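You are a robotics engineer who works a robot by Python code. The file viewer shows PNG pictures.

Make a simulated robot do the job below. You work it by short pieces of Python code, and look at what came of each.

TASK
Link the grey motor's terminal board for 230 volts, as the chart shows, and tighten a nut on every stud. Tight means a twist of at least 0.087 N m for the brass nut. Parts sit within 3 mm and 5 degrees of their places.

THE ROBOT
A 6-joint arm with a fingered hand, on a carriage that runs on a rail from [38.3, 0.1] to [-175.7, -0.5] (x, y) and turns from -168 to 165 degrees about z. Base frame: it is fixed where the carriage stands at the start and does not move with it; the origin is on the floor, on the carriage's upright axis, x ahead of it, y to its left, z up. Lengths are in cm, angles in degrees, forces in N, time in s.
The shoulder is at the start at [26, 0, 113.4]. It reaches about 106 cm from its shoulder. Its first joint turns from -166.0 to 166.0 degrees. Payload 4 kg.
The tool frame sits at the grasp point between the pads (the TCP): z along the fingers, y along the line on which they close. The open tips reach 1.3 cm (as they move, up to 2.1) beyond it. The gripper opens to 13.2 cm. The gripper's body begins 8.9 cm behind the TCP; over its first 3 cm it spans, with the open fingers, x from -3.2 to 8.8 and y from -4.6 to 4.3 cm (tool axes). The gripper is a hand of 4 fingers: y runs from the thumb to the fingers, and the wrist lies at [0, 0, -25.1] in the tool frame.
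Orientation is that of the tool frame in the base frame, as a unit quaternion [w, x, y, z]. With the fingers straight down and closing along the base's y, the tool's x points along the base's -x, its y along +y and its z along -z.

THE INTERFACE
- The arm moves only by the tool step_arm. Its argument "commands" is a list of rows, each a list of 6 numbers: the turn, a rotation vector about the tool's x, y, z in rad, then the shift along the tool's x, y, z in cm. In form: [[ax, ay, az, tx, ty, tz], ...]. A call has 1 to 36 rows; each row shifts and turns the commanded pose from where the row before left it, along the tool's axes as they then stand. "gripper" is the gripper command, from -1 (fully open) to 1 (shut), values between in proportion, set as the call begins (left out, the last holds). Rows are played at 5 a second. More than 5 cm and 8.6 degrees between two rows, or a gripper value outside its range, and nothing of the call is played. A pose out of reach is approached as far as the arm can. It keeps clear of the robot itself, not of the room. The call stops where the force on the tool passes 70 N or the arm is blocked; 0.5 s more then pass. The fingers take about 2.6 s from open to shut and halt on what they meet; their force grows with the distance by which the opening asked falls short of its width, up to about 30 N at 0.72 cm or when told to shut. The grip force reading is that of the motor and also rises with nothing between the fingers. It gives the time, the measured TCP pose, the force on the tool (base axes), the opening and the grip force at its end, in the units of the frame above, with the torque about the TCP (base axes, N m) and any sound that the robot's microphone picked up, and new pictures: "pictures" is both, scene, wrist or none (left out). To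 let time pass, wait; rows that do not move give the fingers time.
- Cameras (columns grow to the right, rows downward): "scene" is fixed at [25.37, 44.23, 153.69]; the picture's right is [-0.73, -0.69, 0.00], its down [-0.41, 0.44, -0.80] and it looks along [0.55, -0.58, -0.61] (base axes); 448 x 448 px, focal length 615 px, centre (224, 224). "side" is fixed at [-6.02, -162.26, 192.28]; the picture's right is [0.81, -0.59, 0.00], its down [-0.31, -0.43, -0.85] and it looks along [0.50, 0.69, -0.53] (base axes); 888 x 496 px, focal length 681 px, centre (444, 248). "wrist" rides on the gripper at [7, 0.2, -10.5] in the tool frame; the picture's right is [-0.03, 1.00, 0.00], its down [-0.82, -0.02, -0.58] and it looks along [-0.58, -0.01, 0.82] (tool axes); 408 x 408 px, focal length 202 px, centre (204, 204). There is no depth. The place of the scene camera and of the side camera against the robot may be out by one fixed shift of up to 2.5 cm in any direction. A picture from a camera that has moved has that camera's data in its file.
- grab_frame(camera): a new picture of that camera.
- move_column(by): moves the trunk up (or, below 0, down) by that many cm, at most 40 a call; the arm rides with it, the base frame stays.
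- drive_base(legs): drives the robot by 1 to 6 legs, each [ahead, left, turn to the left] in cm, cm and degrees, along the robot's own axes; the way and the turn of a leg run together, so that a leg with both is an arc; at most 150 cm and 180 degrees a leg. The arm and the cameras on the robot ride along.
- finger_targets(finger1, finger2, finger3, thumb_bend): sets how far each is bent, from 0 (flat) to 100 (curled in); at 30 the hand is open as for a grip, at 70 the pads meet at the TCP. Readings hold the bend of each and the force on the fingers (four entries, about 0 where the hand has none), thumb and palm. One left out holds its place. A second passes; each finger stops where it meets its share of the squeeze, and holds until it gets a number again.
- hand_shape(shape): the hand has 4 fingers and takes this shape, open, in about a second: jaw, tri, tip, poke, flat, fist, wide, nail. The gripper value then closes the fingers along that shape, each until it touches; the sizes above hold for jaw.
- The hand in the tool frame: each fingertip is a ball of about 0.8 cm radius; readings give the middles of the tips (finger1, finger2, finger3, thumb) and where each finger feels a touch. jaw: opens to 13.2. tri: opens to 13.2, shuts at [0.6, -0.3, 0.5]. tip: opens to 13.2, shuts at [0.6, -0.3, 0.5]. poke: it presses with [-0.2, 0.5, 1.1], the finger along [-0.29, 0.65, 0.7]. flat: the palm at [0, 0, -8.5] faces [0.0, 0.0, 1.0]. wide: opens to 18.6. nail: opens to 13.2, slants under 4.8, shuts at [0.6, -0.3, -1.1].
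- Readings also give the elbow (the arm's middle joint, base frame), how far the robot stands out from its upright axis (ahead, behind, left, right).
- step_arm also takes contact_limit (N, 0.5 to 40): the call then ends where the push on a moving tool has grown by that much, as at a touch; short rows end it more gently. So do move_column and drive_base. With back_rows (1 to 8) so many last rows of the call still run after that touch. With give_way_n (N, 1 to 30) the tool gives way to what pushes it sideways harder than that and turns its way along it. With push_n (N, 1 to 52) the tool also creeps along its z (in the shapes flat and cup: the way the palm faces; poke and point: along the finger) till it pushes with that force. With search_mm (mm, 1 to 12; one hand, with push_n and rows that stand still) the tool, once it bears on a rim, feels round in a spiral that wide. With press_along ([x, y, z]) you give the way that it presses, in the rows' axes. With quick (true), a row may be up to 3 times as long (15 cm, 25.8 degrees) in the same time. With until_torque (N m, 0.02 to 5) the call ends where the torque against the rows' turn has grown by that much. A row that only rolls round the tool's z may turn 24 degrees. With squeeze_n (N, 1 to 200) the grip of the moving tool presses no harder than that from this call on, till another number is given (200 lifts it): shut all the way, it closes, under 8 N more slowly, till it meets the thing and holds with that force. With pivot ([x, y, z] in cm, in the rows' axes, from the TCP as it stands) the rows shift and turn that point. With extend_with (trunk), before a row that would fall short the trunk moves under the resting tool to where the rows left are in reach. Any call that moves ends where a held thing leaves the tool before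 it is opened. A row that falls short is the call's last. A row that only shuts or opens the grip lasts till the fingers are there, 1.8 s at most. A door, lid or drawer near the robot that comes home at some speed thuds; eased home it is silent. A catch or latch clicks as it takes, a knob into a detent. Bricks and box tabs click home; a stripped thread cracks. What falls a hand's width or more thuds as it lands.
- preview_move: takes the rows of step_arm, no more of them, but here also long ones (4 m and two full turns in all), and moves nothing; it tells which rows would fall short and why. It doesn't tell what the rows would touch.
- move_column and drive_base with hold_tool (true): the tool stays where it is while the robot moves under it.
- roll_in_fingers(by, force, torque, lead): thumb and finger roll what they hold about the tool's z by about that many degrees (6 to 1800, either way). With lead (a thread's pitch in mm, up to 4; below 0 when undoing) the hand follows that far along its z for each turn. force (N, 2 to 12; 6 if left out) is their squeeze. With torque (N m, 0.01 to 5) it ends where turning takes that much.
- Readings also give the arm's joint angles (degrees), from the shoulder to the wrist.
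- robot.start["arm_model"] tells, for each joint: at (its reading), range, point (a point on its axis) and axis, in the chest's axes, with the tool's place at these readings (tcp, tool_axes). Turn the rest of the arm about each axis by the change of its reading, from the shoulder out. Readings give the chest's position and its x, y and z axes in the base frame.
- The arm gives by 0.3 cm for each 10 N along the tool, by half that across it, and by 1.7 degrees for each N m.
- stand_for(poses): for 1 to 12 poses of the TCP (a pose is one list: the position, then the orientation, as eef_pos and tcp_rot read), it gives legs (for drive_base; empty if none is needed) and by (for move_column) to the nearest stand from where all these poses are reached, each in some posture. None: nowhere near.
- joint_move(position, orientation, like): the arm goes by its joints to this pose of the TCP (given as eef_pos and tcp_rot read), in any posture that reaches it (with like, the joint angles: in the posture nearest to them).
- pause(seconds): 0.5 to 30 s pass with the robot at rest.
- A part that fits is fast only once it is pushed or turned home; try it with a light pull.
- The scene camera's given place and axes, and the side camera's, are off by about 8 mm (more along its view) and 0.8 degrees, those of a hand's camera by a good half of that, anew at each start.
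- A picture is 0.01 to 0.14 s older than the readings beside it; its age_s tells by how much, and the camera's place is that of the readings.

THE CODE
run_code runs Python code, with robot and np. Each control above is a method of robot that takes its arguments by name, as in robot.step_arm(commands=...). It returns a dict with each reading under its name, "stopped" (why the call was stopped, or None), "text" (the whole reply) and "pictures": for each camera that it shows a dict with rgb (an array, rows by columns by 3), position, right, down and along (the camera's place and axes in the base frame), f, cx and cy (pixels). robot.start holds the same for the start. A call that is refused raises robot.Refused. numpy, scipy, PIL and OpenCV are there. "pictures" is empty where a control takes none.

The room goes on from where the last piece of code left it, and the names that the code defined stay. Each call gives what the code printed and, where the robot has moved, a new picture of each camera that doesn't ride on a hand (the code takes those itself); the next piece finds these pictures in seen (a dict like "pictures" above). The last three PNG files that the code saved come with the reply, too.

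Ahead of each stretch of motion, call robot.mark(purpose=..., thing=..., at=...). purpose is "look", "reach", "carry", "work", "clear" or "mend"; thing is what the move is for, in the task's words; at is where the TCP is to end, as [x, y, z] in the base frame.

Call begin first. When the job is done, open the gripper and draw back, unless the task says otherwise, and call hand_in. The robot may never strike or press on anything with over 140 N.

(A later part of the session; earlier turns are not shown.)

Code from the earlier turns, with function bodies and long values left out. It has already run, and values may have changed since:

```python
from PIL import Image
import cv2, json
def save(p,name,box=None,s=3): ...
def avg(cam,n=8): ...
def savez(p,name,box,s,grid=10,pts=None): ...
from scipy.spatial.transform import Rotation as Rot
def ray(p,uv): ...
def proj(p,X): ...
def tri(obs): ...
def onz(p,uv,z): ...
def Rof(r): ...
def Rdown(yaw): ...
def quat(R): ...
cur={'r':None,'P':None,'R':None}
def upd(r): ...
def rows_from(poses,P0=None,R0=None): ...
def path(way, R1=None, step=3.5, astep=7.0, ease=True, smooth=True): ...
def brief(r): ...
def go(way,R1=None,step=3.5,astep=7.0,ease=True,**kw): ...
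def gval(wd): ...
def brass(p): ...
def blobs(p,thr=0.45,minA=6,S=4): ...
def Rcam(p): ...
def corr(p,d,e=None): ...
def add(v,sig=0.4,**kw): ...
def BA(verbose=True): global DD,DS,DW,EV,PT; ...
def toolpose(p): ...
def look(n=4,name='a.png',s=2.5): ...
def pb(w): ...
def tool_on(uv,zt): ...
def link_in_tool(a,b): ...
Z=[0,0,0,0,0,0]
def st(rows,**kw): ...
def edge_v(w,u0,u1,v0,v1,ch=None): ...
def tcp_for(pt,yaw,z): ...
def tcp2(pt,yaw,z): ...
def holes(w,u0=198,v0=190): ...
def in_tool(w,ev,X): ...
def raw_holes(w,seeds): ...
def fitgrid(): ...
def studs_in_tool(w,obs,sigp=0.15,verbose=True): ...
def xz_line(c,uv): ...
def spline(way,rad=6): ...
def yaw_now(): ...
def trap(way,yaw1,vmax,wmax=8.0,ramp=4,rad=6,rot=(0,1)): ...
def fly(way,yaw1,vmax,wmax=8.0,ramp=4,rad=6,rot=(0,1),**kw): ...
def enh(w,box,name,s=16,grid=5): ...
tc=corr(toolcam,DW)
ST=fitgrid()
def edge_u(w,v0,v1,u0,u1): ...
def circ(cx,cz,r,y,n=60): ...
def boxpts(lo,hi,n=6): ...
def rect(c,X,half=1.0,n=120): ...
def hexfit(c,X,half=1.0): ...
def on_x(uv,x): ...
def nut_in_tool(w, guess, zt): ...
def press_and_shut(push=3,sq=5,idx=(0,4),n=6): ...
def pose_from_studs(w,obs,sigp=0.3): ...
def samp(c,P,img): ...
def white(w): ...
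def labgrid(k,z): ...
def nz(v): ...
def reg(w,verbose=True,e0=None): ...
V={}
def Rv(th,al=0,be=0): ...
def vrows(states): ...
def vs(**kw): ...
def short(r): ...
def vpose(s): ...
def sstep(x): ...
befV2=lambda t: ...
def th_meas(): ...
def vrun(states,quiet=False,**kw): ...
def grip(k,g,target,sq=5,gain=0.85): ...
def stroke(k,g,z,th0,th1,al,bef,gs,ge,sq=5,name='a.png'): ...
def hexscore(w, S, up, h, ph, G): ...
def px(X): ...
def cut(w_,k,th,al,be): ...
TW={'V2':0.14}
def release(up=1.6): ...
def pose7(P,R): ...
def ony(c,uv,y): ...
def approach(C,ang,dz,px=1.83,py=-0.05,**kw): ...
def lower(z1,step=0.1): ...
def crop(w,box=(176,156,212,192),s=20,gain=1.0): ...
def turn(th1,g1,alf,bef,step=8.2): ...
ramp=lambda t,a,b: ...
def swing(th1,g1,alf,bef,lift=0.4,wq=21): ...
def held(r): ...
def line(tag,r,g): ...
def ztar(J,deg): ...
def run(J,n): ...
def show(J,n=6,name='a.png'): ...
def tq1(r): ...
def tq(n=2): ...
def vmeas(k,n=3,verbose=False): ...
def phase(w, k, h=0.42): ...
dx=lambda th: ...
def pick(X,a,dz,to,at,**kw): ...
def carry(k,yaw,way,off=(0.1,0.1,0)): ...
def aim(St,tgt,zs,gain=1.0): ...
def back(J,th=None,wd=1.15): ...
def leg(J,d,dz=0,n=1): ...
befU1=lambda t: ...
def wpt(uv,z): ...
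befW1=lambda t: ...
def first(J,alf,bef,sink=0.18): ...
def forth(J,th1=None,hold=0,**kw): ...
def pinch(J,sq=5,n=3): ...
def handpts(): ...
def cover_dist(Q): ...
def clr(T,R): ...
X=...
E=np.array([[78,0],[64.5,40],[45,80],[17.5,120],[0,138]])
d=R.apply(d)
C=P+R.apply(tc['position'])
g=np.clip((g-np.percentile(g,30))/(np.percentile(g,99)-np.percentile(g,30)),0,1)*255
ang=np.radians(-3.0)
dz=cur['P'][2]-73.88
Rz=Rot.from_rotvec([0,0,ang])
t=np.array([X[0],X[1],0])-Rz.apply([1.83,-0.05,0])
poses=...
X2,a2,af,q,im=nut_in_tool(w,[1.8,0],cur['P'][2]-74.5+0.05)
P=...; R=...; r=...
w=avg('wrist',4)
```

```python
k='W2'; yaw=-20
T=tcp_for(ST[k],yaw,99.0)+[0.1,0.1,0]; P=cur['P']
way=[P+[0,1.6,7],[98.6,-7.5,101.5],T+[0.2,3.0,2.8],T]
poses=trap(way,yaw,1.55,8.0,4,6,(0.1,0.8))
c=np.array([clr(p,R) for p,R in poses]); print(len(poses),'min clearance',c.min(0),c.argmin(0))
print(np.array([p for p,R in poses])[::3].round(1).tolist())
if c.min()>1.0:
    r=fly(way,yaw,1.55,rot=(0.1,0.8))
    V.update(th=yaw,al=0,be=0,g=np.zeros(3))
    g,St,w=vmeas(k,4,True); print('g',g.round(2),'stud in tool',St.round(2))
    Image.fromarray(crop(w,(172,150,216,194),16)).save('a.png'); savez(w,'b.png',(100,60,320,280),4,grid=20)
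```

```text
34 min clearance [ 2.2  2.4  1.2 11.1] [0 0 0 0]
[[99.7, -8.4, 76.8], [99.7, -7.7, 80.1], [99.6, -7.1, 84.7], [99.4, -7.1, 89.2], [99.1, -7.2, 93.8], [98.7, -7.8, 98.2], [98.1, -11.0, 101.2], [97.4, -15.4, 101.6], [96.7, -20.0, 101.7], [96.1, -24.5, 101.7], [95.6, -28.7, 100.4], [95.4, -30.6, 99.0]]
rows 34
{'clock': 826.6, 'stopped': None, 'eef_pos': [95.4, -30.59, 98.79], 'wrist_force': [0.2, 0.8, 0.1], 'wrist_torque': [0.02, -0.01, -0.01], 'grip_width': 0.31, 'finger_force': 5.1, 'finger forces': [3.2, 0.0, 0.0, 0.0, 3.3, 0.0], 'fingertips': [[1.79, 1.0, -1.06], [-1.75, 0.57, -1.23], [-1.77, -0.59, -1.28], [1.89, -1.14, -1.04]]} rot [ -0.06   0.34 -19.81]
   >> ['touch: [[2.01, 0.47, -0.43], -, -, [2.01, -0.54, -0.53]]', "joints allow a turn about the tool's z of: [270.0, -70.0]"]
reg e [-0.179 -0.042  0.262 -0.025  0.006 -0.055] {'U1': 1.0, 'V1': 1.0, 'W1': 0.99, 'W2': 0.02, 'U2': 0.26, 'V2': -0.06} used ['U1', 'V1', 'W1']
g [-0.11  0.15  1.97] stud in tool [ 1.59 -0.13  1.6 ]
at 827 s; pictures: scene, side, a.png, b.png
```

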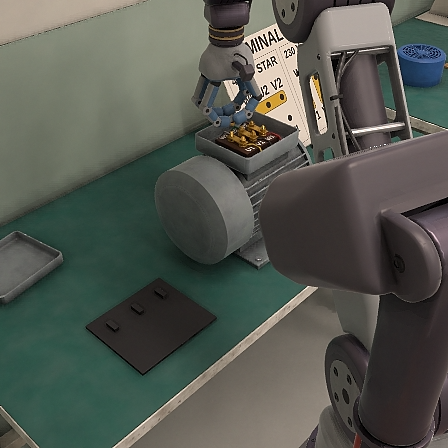

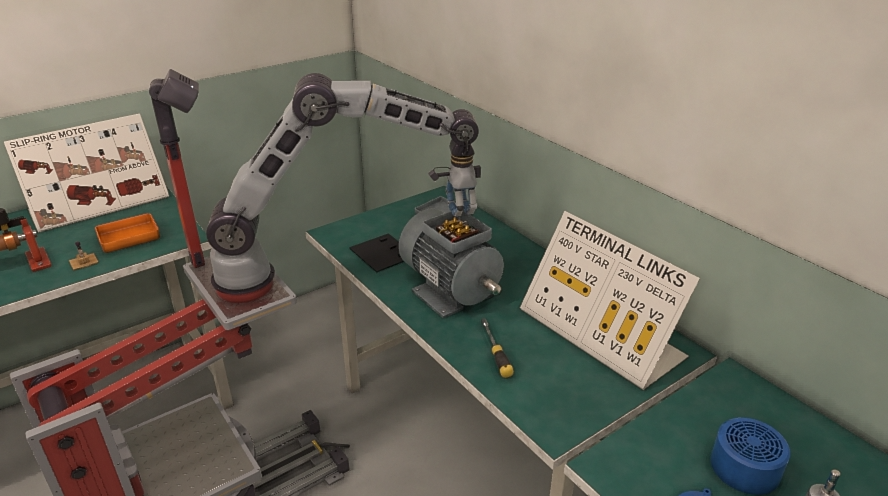

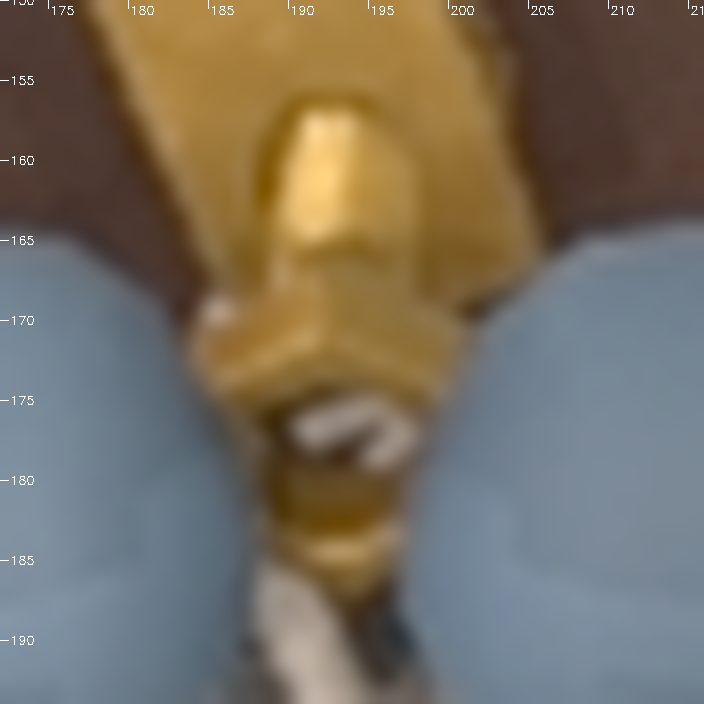

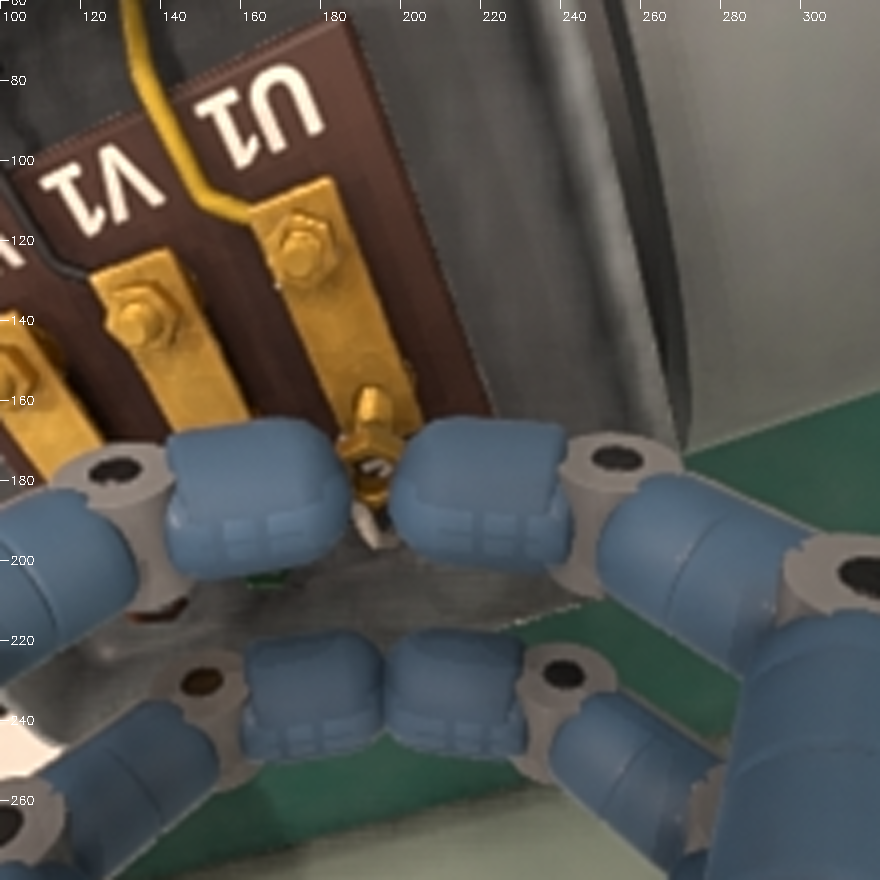

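```python
tgt=(1.75,-0.065)
V['g']=g.copy(); r=vrun(aim(St,tgt,[1.6,1.25,1.0,0.85],gain=0.9))
g,St,w=vmeas(k,6,True); print('g',g.round(2),'stud in tool',St.round(2))
Image.fromarray(crop(w,(172,150,216,194),16)).save('a.png'); print(px(np.array([St,St+[0,0,0.9]])))
```

```text
t 827.7 yaw -19.9 w 0.31 ff [3.1, 3.1, 0.1, 0.0] F [-1.0, -0.6, 0.2] T [0.0, 0.03, -0.02] touch [[1.97, 0.44, -0.41], None, None, [1.96, -0.61, -0.4]]  
reg e [-0.177 -0.212  0.15  -0.019  0.006 -0.034] {'U1': 1.0, 'V1': 1.0, 'W1': 0.99, 'W2': 0.02, 'U2': 0.28, 'V2': 0.19} used ['U1', 'V1', 'W1']
g [0.01 0.04 0.9 ] stud in tool [ 1.75 -0.07  0.53]
[[193.173 172.388]
 [193.749 166.116]]
at 828 s; pictures: scene, side, a.png
```

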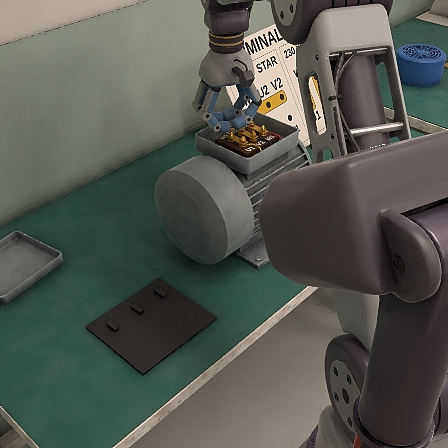

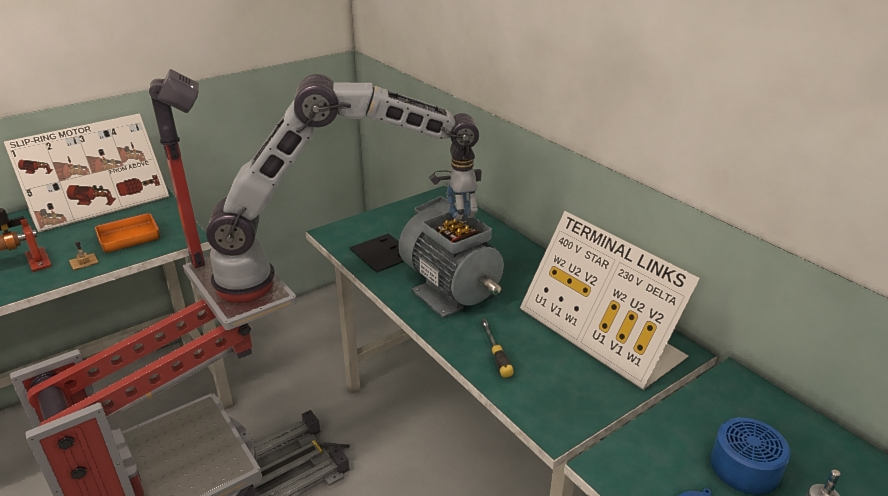

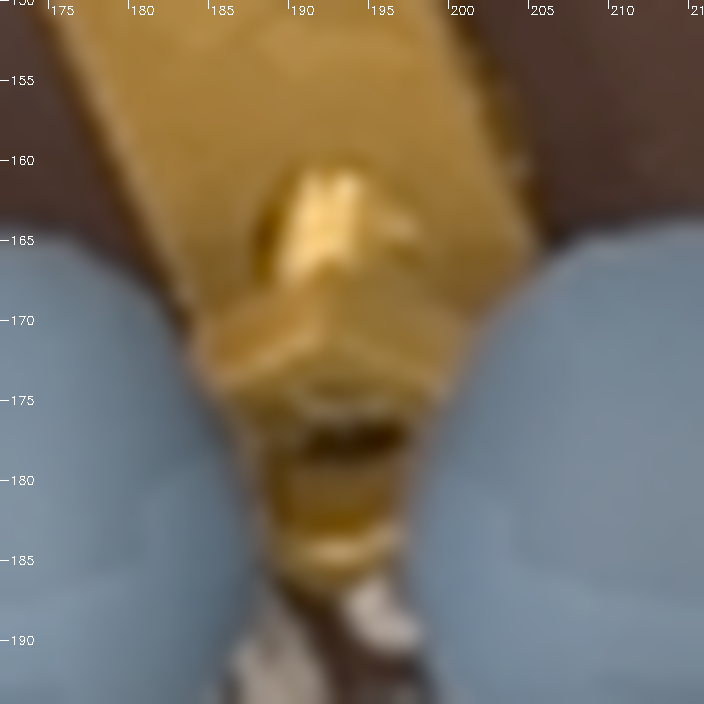

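```python
V['g']=g.copy(); r=vrun(aim(St,(1.75,-0.05),[0.82,0.68,0.54,0.4,0.28,0.18,0.08,0.0,-0.1]),contact_limit=2.2)
g,St,w=vmeas(k,6,True); print('g',g.round(2),'stud in tool',St.round(2),V['g'].round(2))
Image.fromarray(crop(w,(172,150,216,194),16)).save('a.png')
```

```text
t 830.1 yaw -20.0 w 0.3 ff [4.2, 3.0, 0.0, 0.1] F [1.1, 1.3, -1.2] T [0.02, -0.07, -0.05] touch [[2.04, 0.54, -0.44], None, None, [1.94, -0.59, -0.41]] stopped in row 9: the force on the tool changed by as much as was asked; the commanded pose now lies on the row's line, as far along as the tool got 
reg e [-0.188 -0.014  0.278 -0.026  0.006 -0.092] {'U1': 0.99, 'V1': 1.0, 'W1': 0.99, 'W2': 0.18, 'U2': 0.34, 'V2': 0.45} used ['U1', 'V1', 'W1']
g [ 0.03 -0.02 -0.05] stud in tool [ 1.78 -0.02 -0.42] [ 0.01  0.02 -0.1 ]
at 830 s; pictures: scene, side, a.png
```

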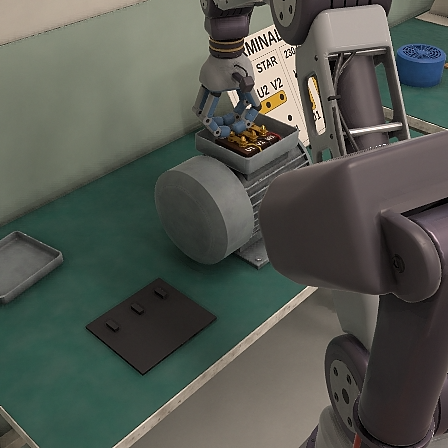

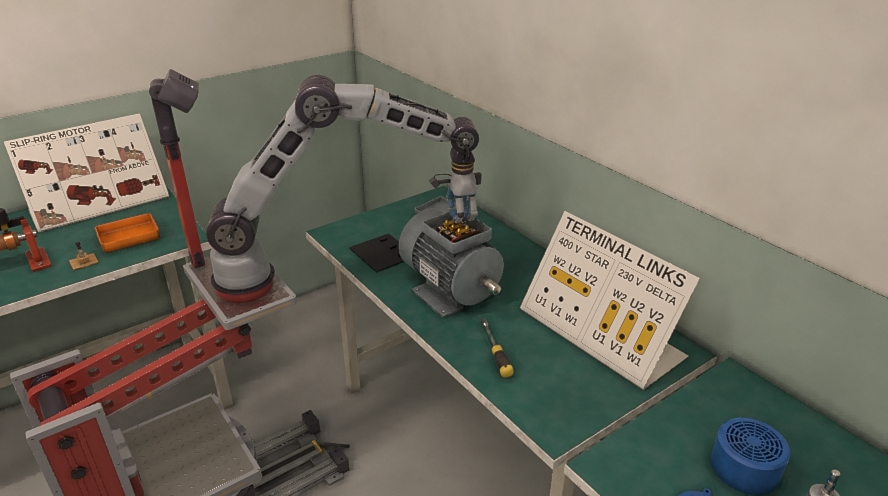

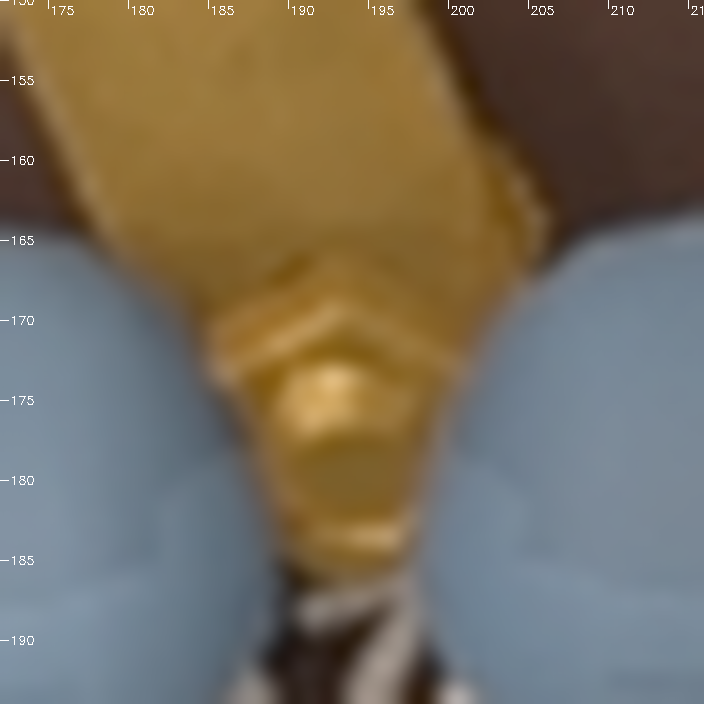

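```python
robot.mark(purpose='work',thing='brass nut on stud W2',at=[float(v) for v in tcp_for(ST['W2'],-140,96.7)])
J=dict(k='W2',th0=40,th1=-140,al=lambda t:6+10*ramp(t,-45,-85),be=lambda t:5+6*ramp(t,40,18)-6*ramp(t,-112,-140),cap=-0.48,deg=0,os=np.array([0,0,-0.03]),oe=np.array([0,0,-0.06]),pics=[])
V['g']=g.copy()
r=first(J,lambda t:10*ramp(t,-35,-80),lambda t:6*ramp(t,-40,-80))
w=avg('wrist',4); Image.fromarray(crop(w,(172,150,216,194),16)).save('a.png'); print(J['oe'],r['joint angles'])
```

```text
120   t 833.8 g [-0.15 -0.24 -0.23] w 0.24 ff [4.6, 6.5, 0.0, 0.1] F [0.4 1.6 3.1] tw 0.021 [1.9, 0.38, -0.42] [2.2, -0.62, -0.41]   
[ 0.092  0.162 -0.021] [28.8, 33.9, 0.0, 77.3, -7.3, 78.2, 23.1]
at 834 s; pictures: scene, side, a.png
```

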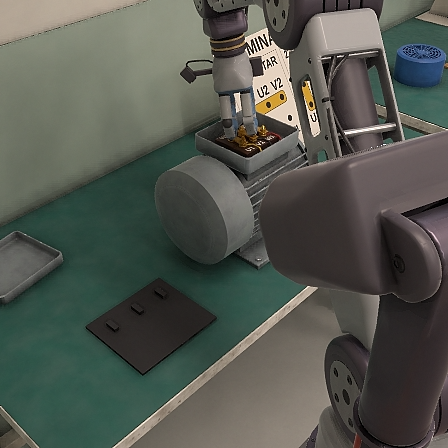

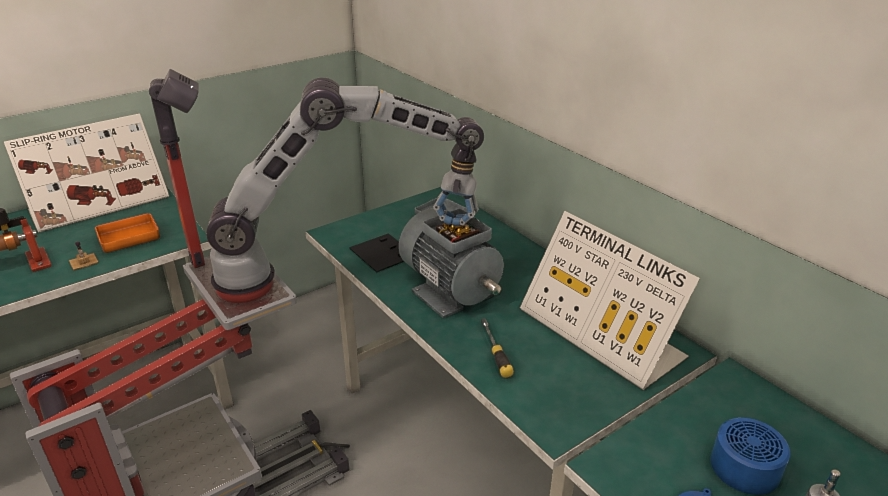

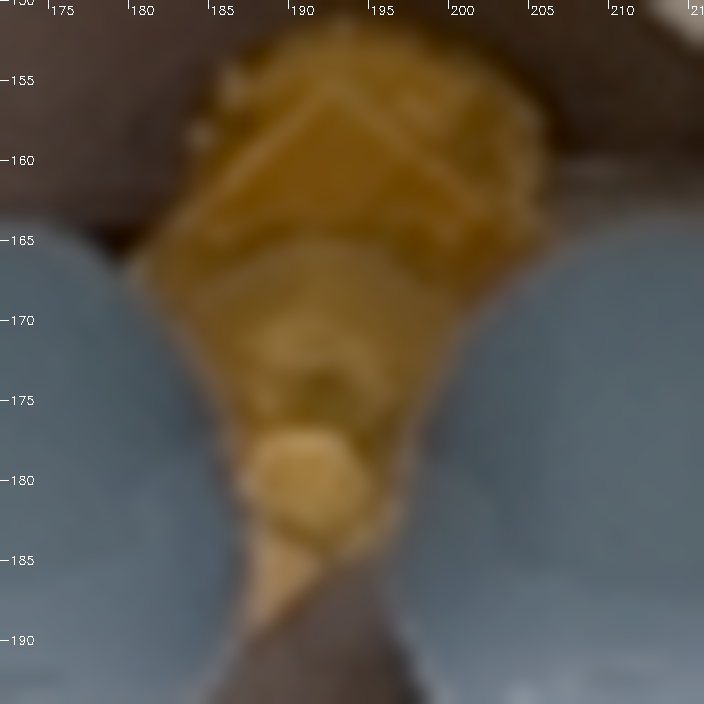

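```python
r=back(J); w=J['w']
Image.fromarray(np.hstack([cv2.resize(crop(w,(172,150,216,194),12),(528,528)),cv2.resize(phase(w,'W2',0.1),(528,528))])).save('a.png'); print(r['joint angles'],J['os'])
```

```text
open t 837.6 g [ 0.05 -0.03 -0.15] w 1.14 ff [0.0, 0.0, 0.0, 0.1] F [0.2 0.2 0. ] tw 0.040 None None   
[29.9, 26.4, 0.0, 89.8, 4.7, 57.2, -162.5] [-0.019  0.012 -0.052]
at 838 s; pictures: scene, side, a.png
```

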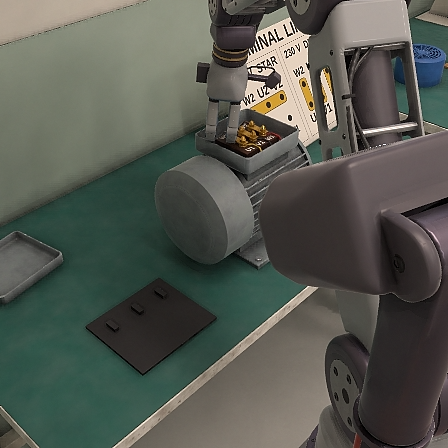

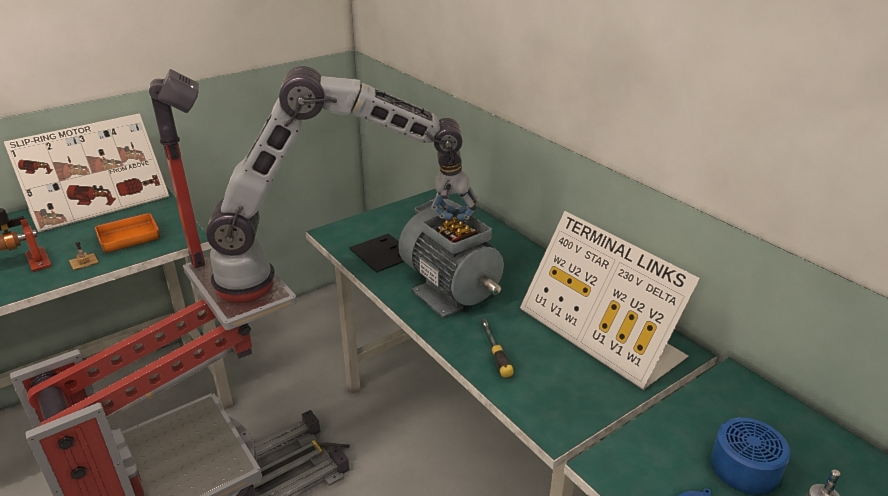

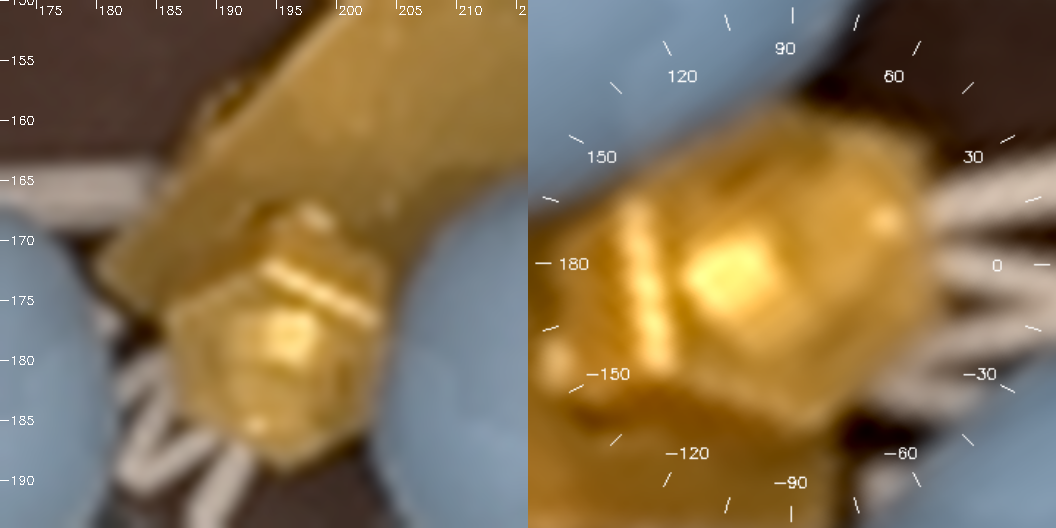

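```python
r=pinch(J)
if held(r):
    r=forth(J)
    if not r['stopped'] and held(r): print(run(J,1))
show(J,2); print(J['os'],J['oe'],J['deg'])
```

```text
shut t 839.0 g [ 0.05 -0.03 -0.15] w 0.28 ff [6.2, 4.1, 0.1, 0.0] F [-0.7  0.7  1. ] tw 0.030 [1.78, 0.52, -0.44] [1.99, -0.54, -0.43]   
 300   t 844.1 g [-0.05 -0.13 -0.27] w 0.27 ff [4.9, 6.5, 0.0, 0.0] F [-3.1 -1.8  2.9] tw 0.005 [1.87, 0.39, -0.39] [2.07, -0.66, -0.33]   
  open t 848.2 g [-0.04 -0.04 -0.3 ] w 1.04 ff [0.0, 0.1, 0.1, 0.0] F [ 0.2  0.6 -1.2] tw 0.016 None None   
  shut t 849.3 g [-0.04 -0.04 -0.3 ] w 0.27 ff [5.2, 5.1, 0.1, 0.1] F [ 0.1 -0.   1. ] tw 0.019 [1.83, 0.49, -0.49] [1.93, -0.56, -0.64]   
 480   t 854.4 g [-0.07 -0.08 -0.32] w 0.17 ff [5.2, 7.0, 0.0, 0.0] F [-1.4 -0.5  3.3] tw -0.021 [1.97, 0.5, -0.4] [2.04, -0.52, -0.45]   
True
[-0.003  0.027 -0.028] [0.011 0.121 0.003] 480.0
at 854 s; pictures: scene, side, a.png
```

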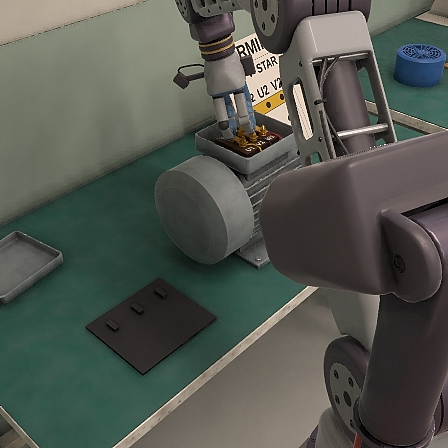

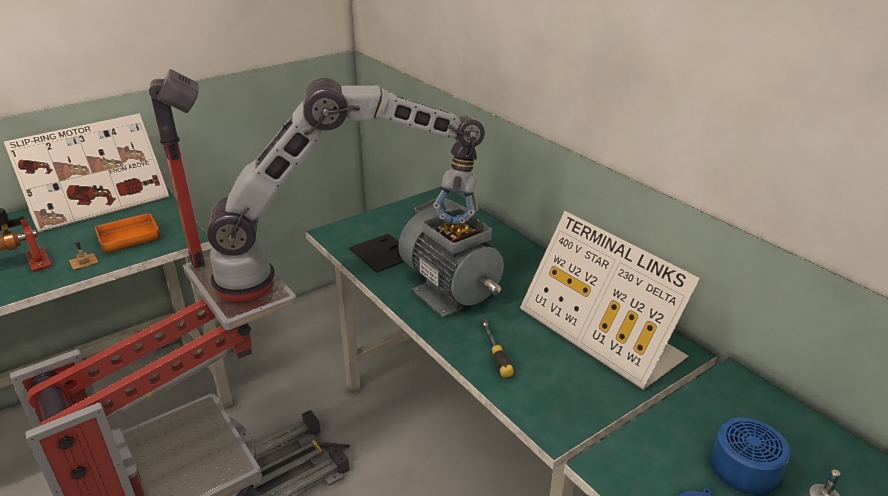

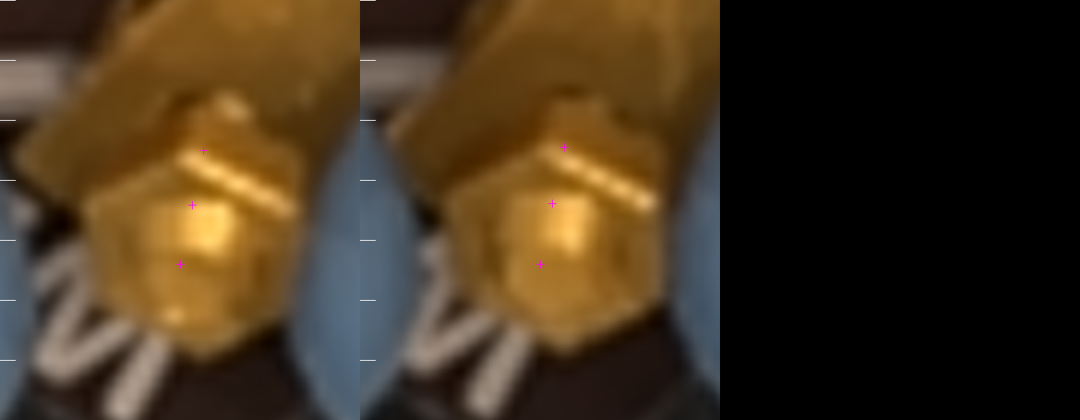

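```python
print(run(J,3)); show(J,5); print(J['os'],J['oe'],J['deg'])
```

```text
open t 858.1 g [-0.03  0.07 -0.28] w 1.12 ff [0.0, 0.1, 0.0, 0.0] F [ 0.6 -0.4  0.7] tw -0.014 None None   
  shut t 859.3 g [-0.03  0.02 -0.28] w 0.23 ff [5.7, 4.4, 0.0, 0.0] F [-1.4  1.5  1.4] tw 0.000 [1.8, 0.48, -0.38] [2.04, -0.48, -0.45]   
 660   t 864.4 g [-0.11 -0.08 -0.47] w 0.26 ff [7.1, 4.2, 0.1, 0.1] F [-0.2 -3.2  3.3] tw 0.016 [1.89, 0.48, -0.43] [2.06, -0.51, -0.53]   
  open t 868.5 g [ 0.06  0.02 -0.44] w 1.16 ff [0.2, 0.0, 0.0, 0.1] F [-0.3 -0.5  0.3] tw -0.014 None None   
  shut t 870.0 g [ 0.06  0.02 -0.36] w 0.18 ff [5.9, 4.9, 0.0, 0.0] F [-0.6  0.8  0.8] tw 0.020 [1.9, 0.5, -0.37] [1.96, -0.48, -0.36]   
 840   t 875.0 g [-0.13 -0.09 -0.4 ] w 0.19 ff [6.2, 6.0, 0.0, 0.1] F [ 1.6 -1.8  1.7] tw 0.028 [1.87, 0.55, -0.36] [2.08, -0.52, -0.38]   
  open t 878.7 g [-0.08  0.03 -0.41] w 1.11 ff [0.0, 0.0, 0.1, 0.0] F [ 0.   0.6 -0.5] tw 0.019 None None   
  shut t 880.1 g [-0.02  0.03 -0.41] w 0.22 ff [6.0, 4.6, 0.1, 0.0] F [-2.7  0.3  1.5] tw -0.000 [1.94, 0.43, -0.4] [1.99, -0.56, -0.39]   
1020   t 885.1 g [-0.11 -0.13 -0.48] w 0.23 ff [6.6, 4.8, 0.0, 0.1] F [ 1.1 -1.   3. ] tw -0.000 [2.01, 0.52, -0.4] [2.07, -0.52, -0.37]   
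True
[ 0.016 -0.022  0.022] [0.056 0.013 0.013] 1020.0
at 885 s; pictures: scene, side, a.png
```

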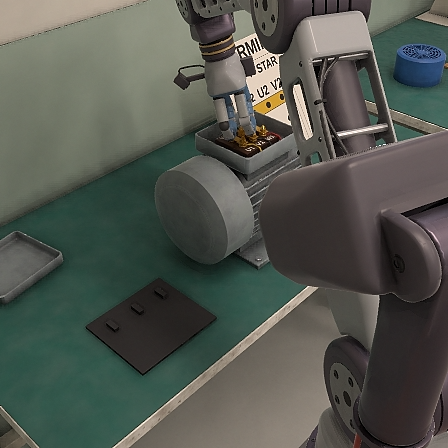

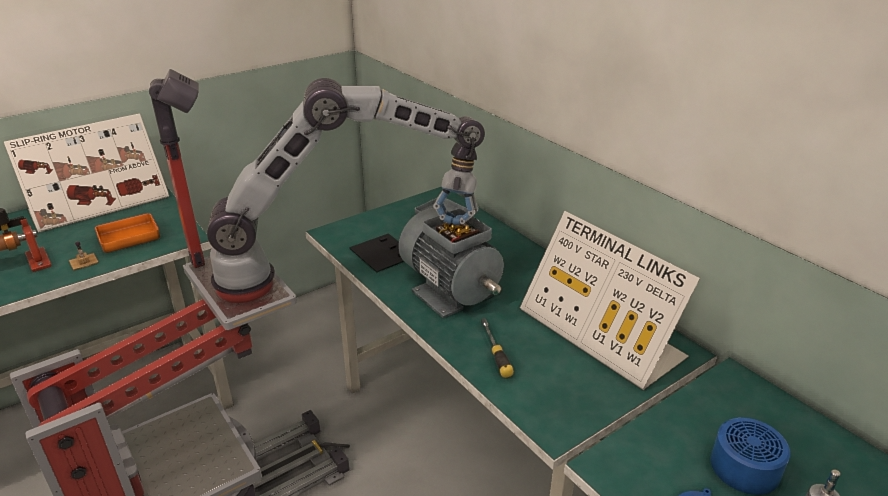

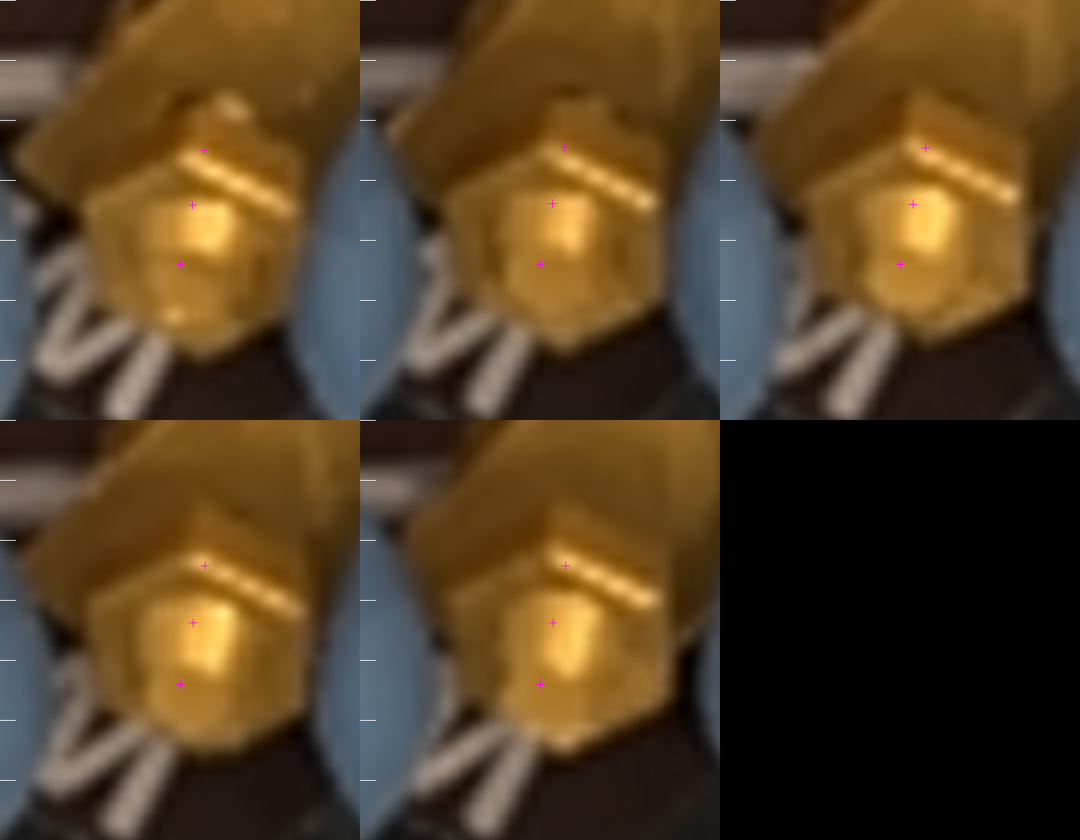

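```python
ok=run(J,2); print(ok)
if ok: r=back(J)
show(J,6); print(J['os'],J['oe'],J['deg'])
w=J['w']; Image.fromarray(np.hstack([cv2.resize(crop(w,(172,150,216,194),12),(528,528)),cv2.resize(phase(w,'W2'),(528,528))])).save('b.png')
```

```text
open t 888.7 g [-0.03  0.12 -0.45] w 1.13 ff [0.0, 0.0, 0.1, 0.0] F [0.8 0.  0.2] tw -0.030 None None   
  shut t 890.1 g [-0.03  0.03 -0.45] w 0.32 ff [6.0, 3.8, 0.0, 0.0] F [-1.6  2.2  1.5] tw 0.042 [1.7, 0.49, -0.52] [1.97, -0.48, -0.46]   
1200   t 895.1 g [-0.11 -0.16 -0.53] w 0.32 ff [5.9, 5.1, 0.1, 0.0] F [ 0.9 -1.8  1.5] tw -0.001 [1.88, 0.37, -0.41] [2.04, -0.6, -0.46]   
  open t 898.8 g [-0.02 -0.09 -0.55] w 1.1 ff [0.2, 0.0, 0.0, 0.0] F [ 0.7 -0.3  0.2] tw 0.007 None None   
  shut t 900.2 g [-0.02 -0.02 -0.49] w 0.29 ff [4.8, 4.7, 0.0, 0.1] F [-0.3  0.2  1.7] tw -0.022 [1.89, 0.46, -0.39] [2.05, -0.47, -0.35]   
1380   t 905.2 g [-0.1  -0.15 -0.56] w 0.26 ff [4.4, 7.2, 0.0, 0.0] F [-3.3  0.6  2. ] tw 0.027 [1.77, 0.38, -0.34] [2.13, -0.63, -0.38]   
True
  open t 909.2 g [ 0.07  0.02 -0.54] w 1.07 ff [0.4, 0.0, 0.0, 0.0] F [-0.3 -0.3 -0.1] tw -0.001 [2.24, 1.3, -0.25] None   
[ 0.005 -0.044  0.089] [ 0.013 -0.009 -0.017] 1380.0
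at 909 s; pictures: scene, side, a.png, b.png
```

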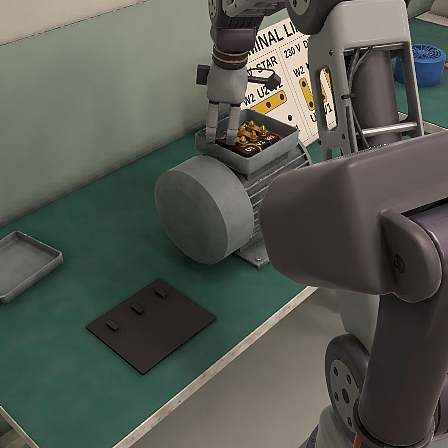

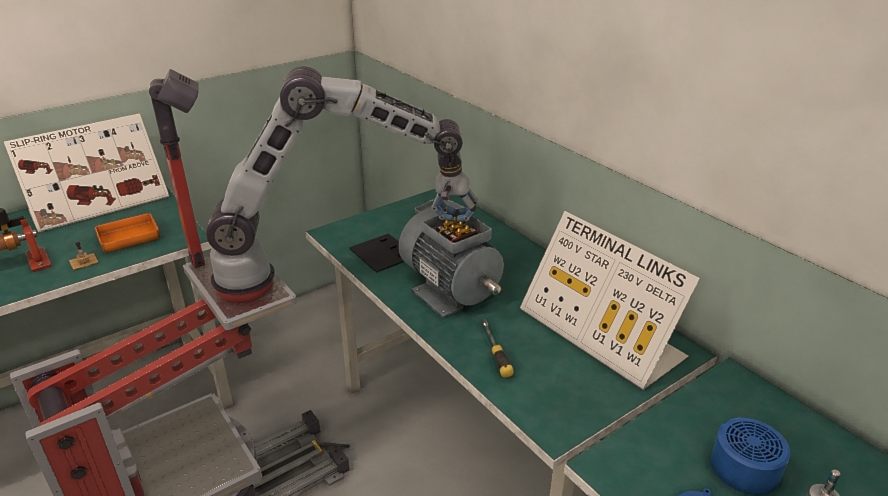

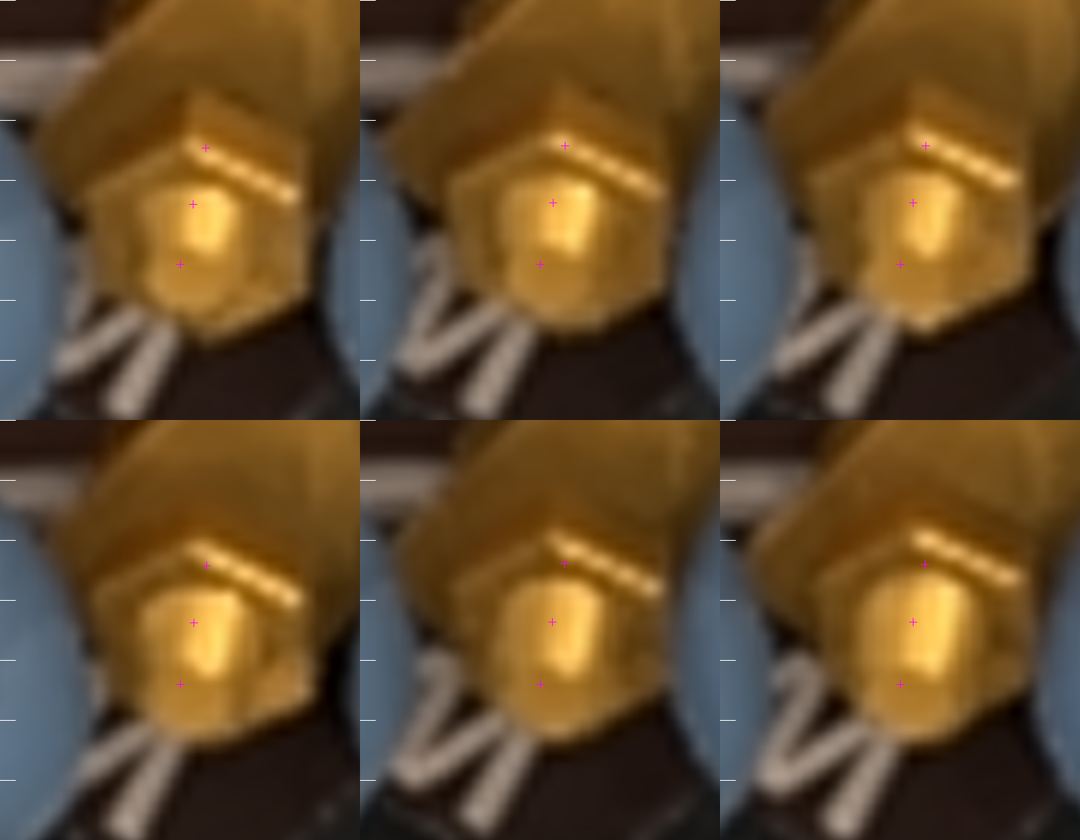

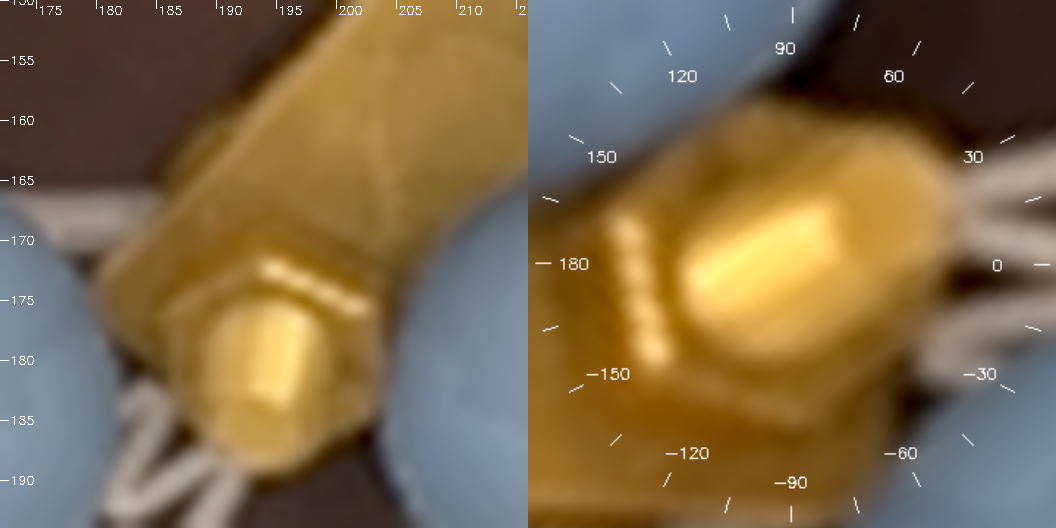

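```python
J['cap']=-0.45
r=pinch(J,22,7); print(r['finger_force'])
if held(r):
    t=leg(J,44,0,2); print('mean',t)
    Image.fromarray(np.vstack(J['ph'])).save('a.png')
```

```text
shut t 911.0 g [ 0.02  0.02 -0.47] w 0.3 ff [5.3, 4.7, 0.1, 0.0] F [-0.3  1.1  1.1] tw 0.041 [1.71, 0.56, -0.35] [1.99, -0.45, -0.53]   
4.9
1424   t 913.4 g [-0.01  0.05 -0.43] w 0.08 ff [18.4, 19.9, 0.1, 0.0] F [-2.3  0.7  2.2] tw 0.020 [1.7, 0.43, -0.33] [1.99, -0.47, -0.34]   
    twists [0.02  0.08  0.121] -107.2
mean 0.07363415438274133
at 914 s; pictures: scene, side, a.png
```

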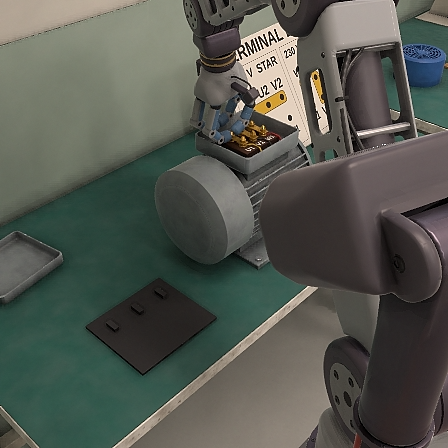

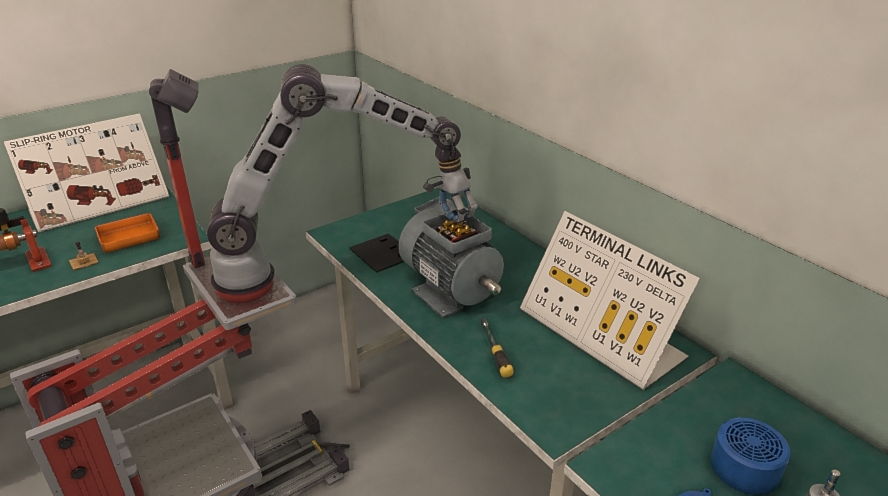

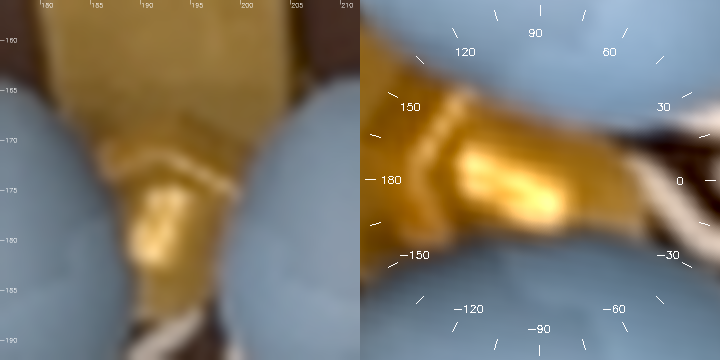

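```python
t=leg(J,28,0,4); print('mean',t)
Image.fromarray(np.vstack(J['ph'])).save('a.png')
```

```text
1452   t 916.1 g [-0.    0.05 -0.41] w 0.0 ff [20.5, 19.1, 0.0, 0.0] F [-0.9  3.3  0.4] tw 0.145 [1.64, 0.47, -0.3] [2.08, -0.55, -0.36]   
    twists [0.145 0.17  0.128 0.171 0.169] -77.8
mean 0.15663145955400476
at 918 s; pictures: scene, side, a.png
```

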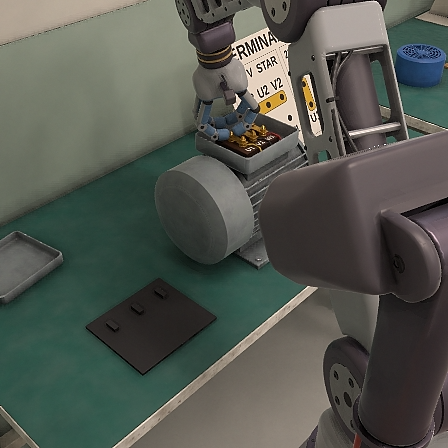

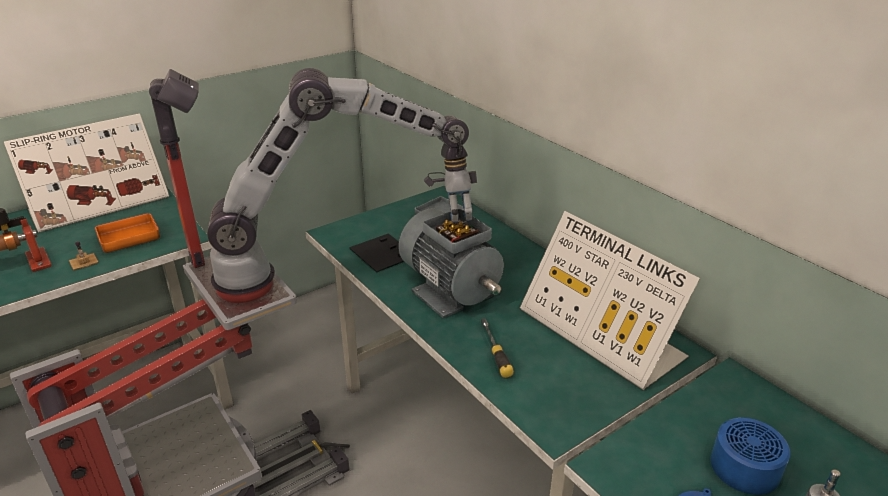

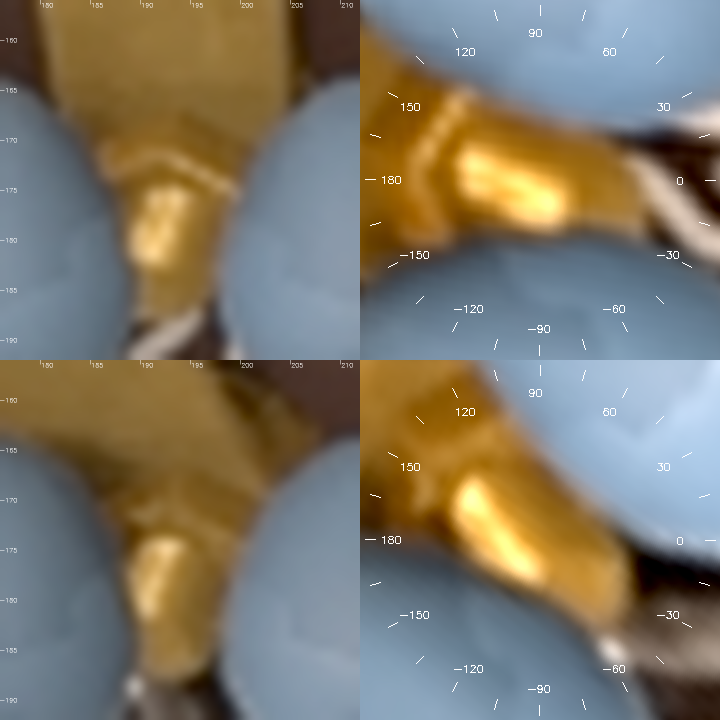

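```python
TW['W2']=round(float(t),2)
robot.mark(purpose='clear',thing='brass nut on stud W2',at=[82.0,-32.9,114.0])
g=V['g']; r=vrun([vs(),vs(g=g+[0,0,0.3]),vs(g=g+[0,0,0.9]),vs(g=g+[0,0,1.8]),vs(g=g+[0,0,2.8])],gripper=gval(1.1))
P=cur['P']
r=fly([P+[-0.3,-0.2,3.0],[91.5,-32.9,103.5]],0,1.2,gripper=-1)
r=st([Z]*4)
w=avg('wrist',10); savez(w,'a.png',(0,0,408,408),2,grid=20)
uv=px(cur['R'].inv().apply(np.array(list(ST.values()))-cur['P'])); c=uv.mean(0).astype(int); print(uv.round(0))
ww=dict(w); ww['rgb']=255*(np.clip(w['rgb'],0,255)/255)**0.75
savez(ww,'b.png',(c[0]-65,c[1]-55,c[0]+65,c[1]+45),8,grid=0)
```

```text
t 920.4 yaw -31.2 w 1.11 ff [0.0, 0.0, 0.0, 0.0] F [-0.5, 0.2, 0.3] T [0.0, 0.0, 0.0] touch None  
rows 9
{'clock': 922.7, 'stopped': None, 'eef_pos': [91.56, -32.78, 103.26], 'wrist_force': [0.5, -0.2, 0.3], 'wrist_torque': [0.01, -0.02, -0.03], 'grip_width': 13.14, 'finger_force': 0.0, 'finger forces': [0.1, 0.1, 0.0, 0.1, 0.1, 0.1], 'fingertips': [[1.8, 7.4, 0.55], [-1.75, 7.43, 0.55], [-1.77, -7.4, 0.47], [1.85, -7.43, 0.42]]} rot [-0.23 -0.   -0.11]
   >> ["joints allow a turn about the tool's z of: [290.0, -50.0]"]
{'clock': 923.5, 'stopped': None, 'eef_pos': [91.57, -32.78, 103.25], 'wrist_force': [1.0, 0.0, 0.7], 'wrist_torque': [0.03, 0.01, -0.05], 'grip_width': 13.18, 'finger_force': 0.1, 'finger forces': [0.1, 0.0, 0.0, 0.0, 0.0, 0.0], 'fingertips': [[1.8, 7.4, 0.55], [-1.75, 7.43, 0.55], [-1.77, -7.4, 0.47], [1.85, -7.43, 0.42]]} rot [-0.23 -0.   -0.11]
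   >> ['mean force: [-0.04, 0.03, 0.04]', "joints allow a turn about the tool's z of: [290.0, -50.0]"]
[[229. 154.]
 [196. 155.]
 [164. 155.]
 [228. 182.]
 [198. 183.]
 [168. 184.]]
at 924 s; pictures: scene, side, a.png, b.png
```

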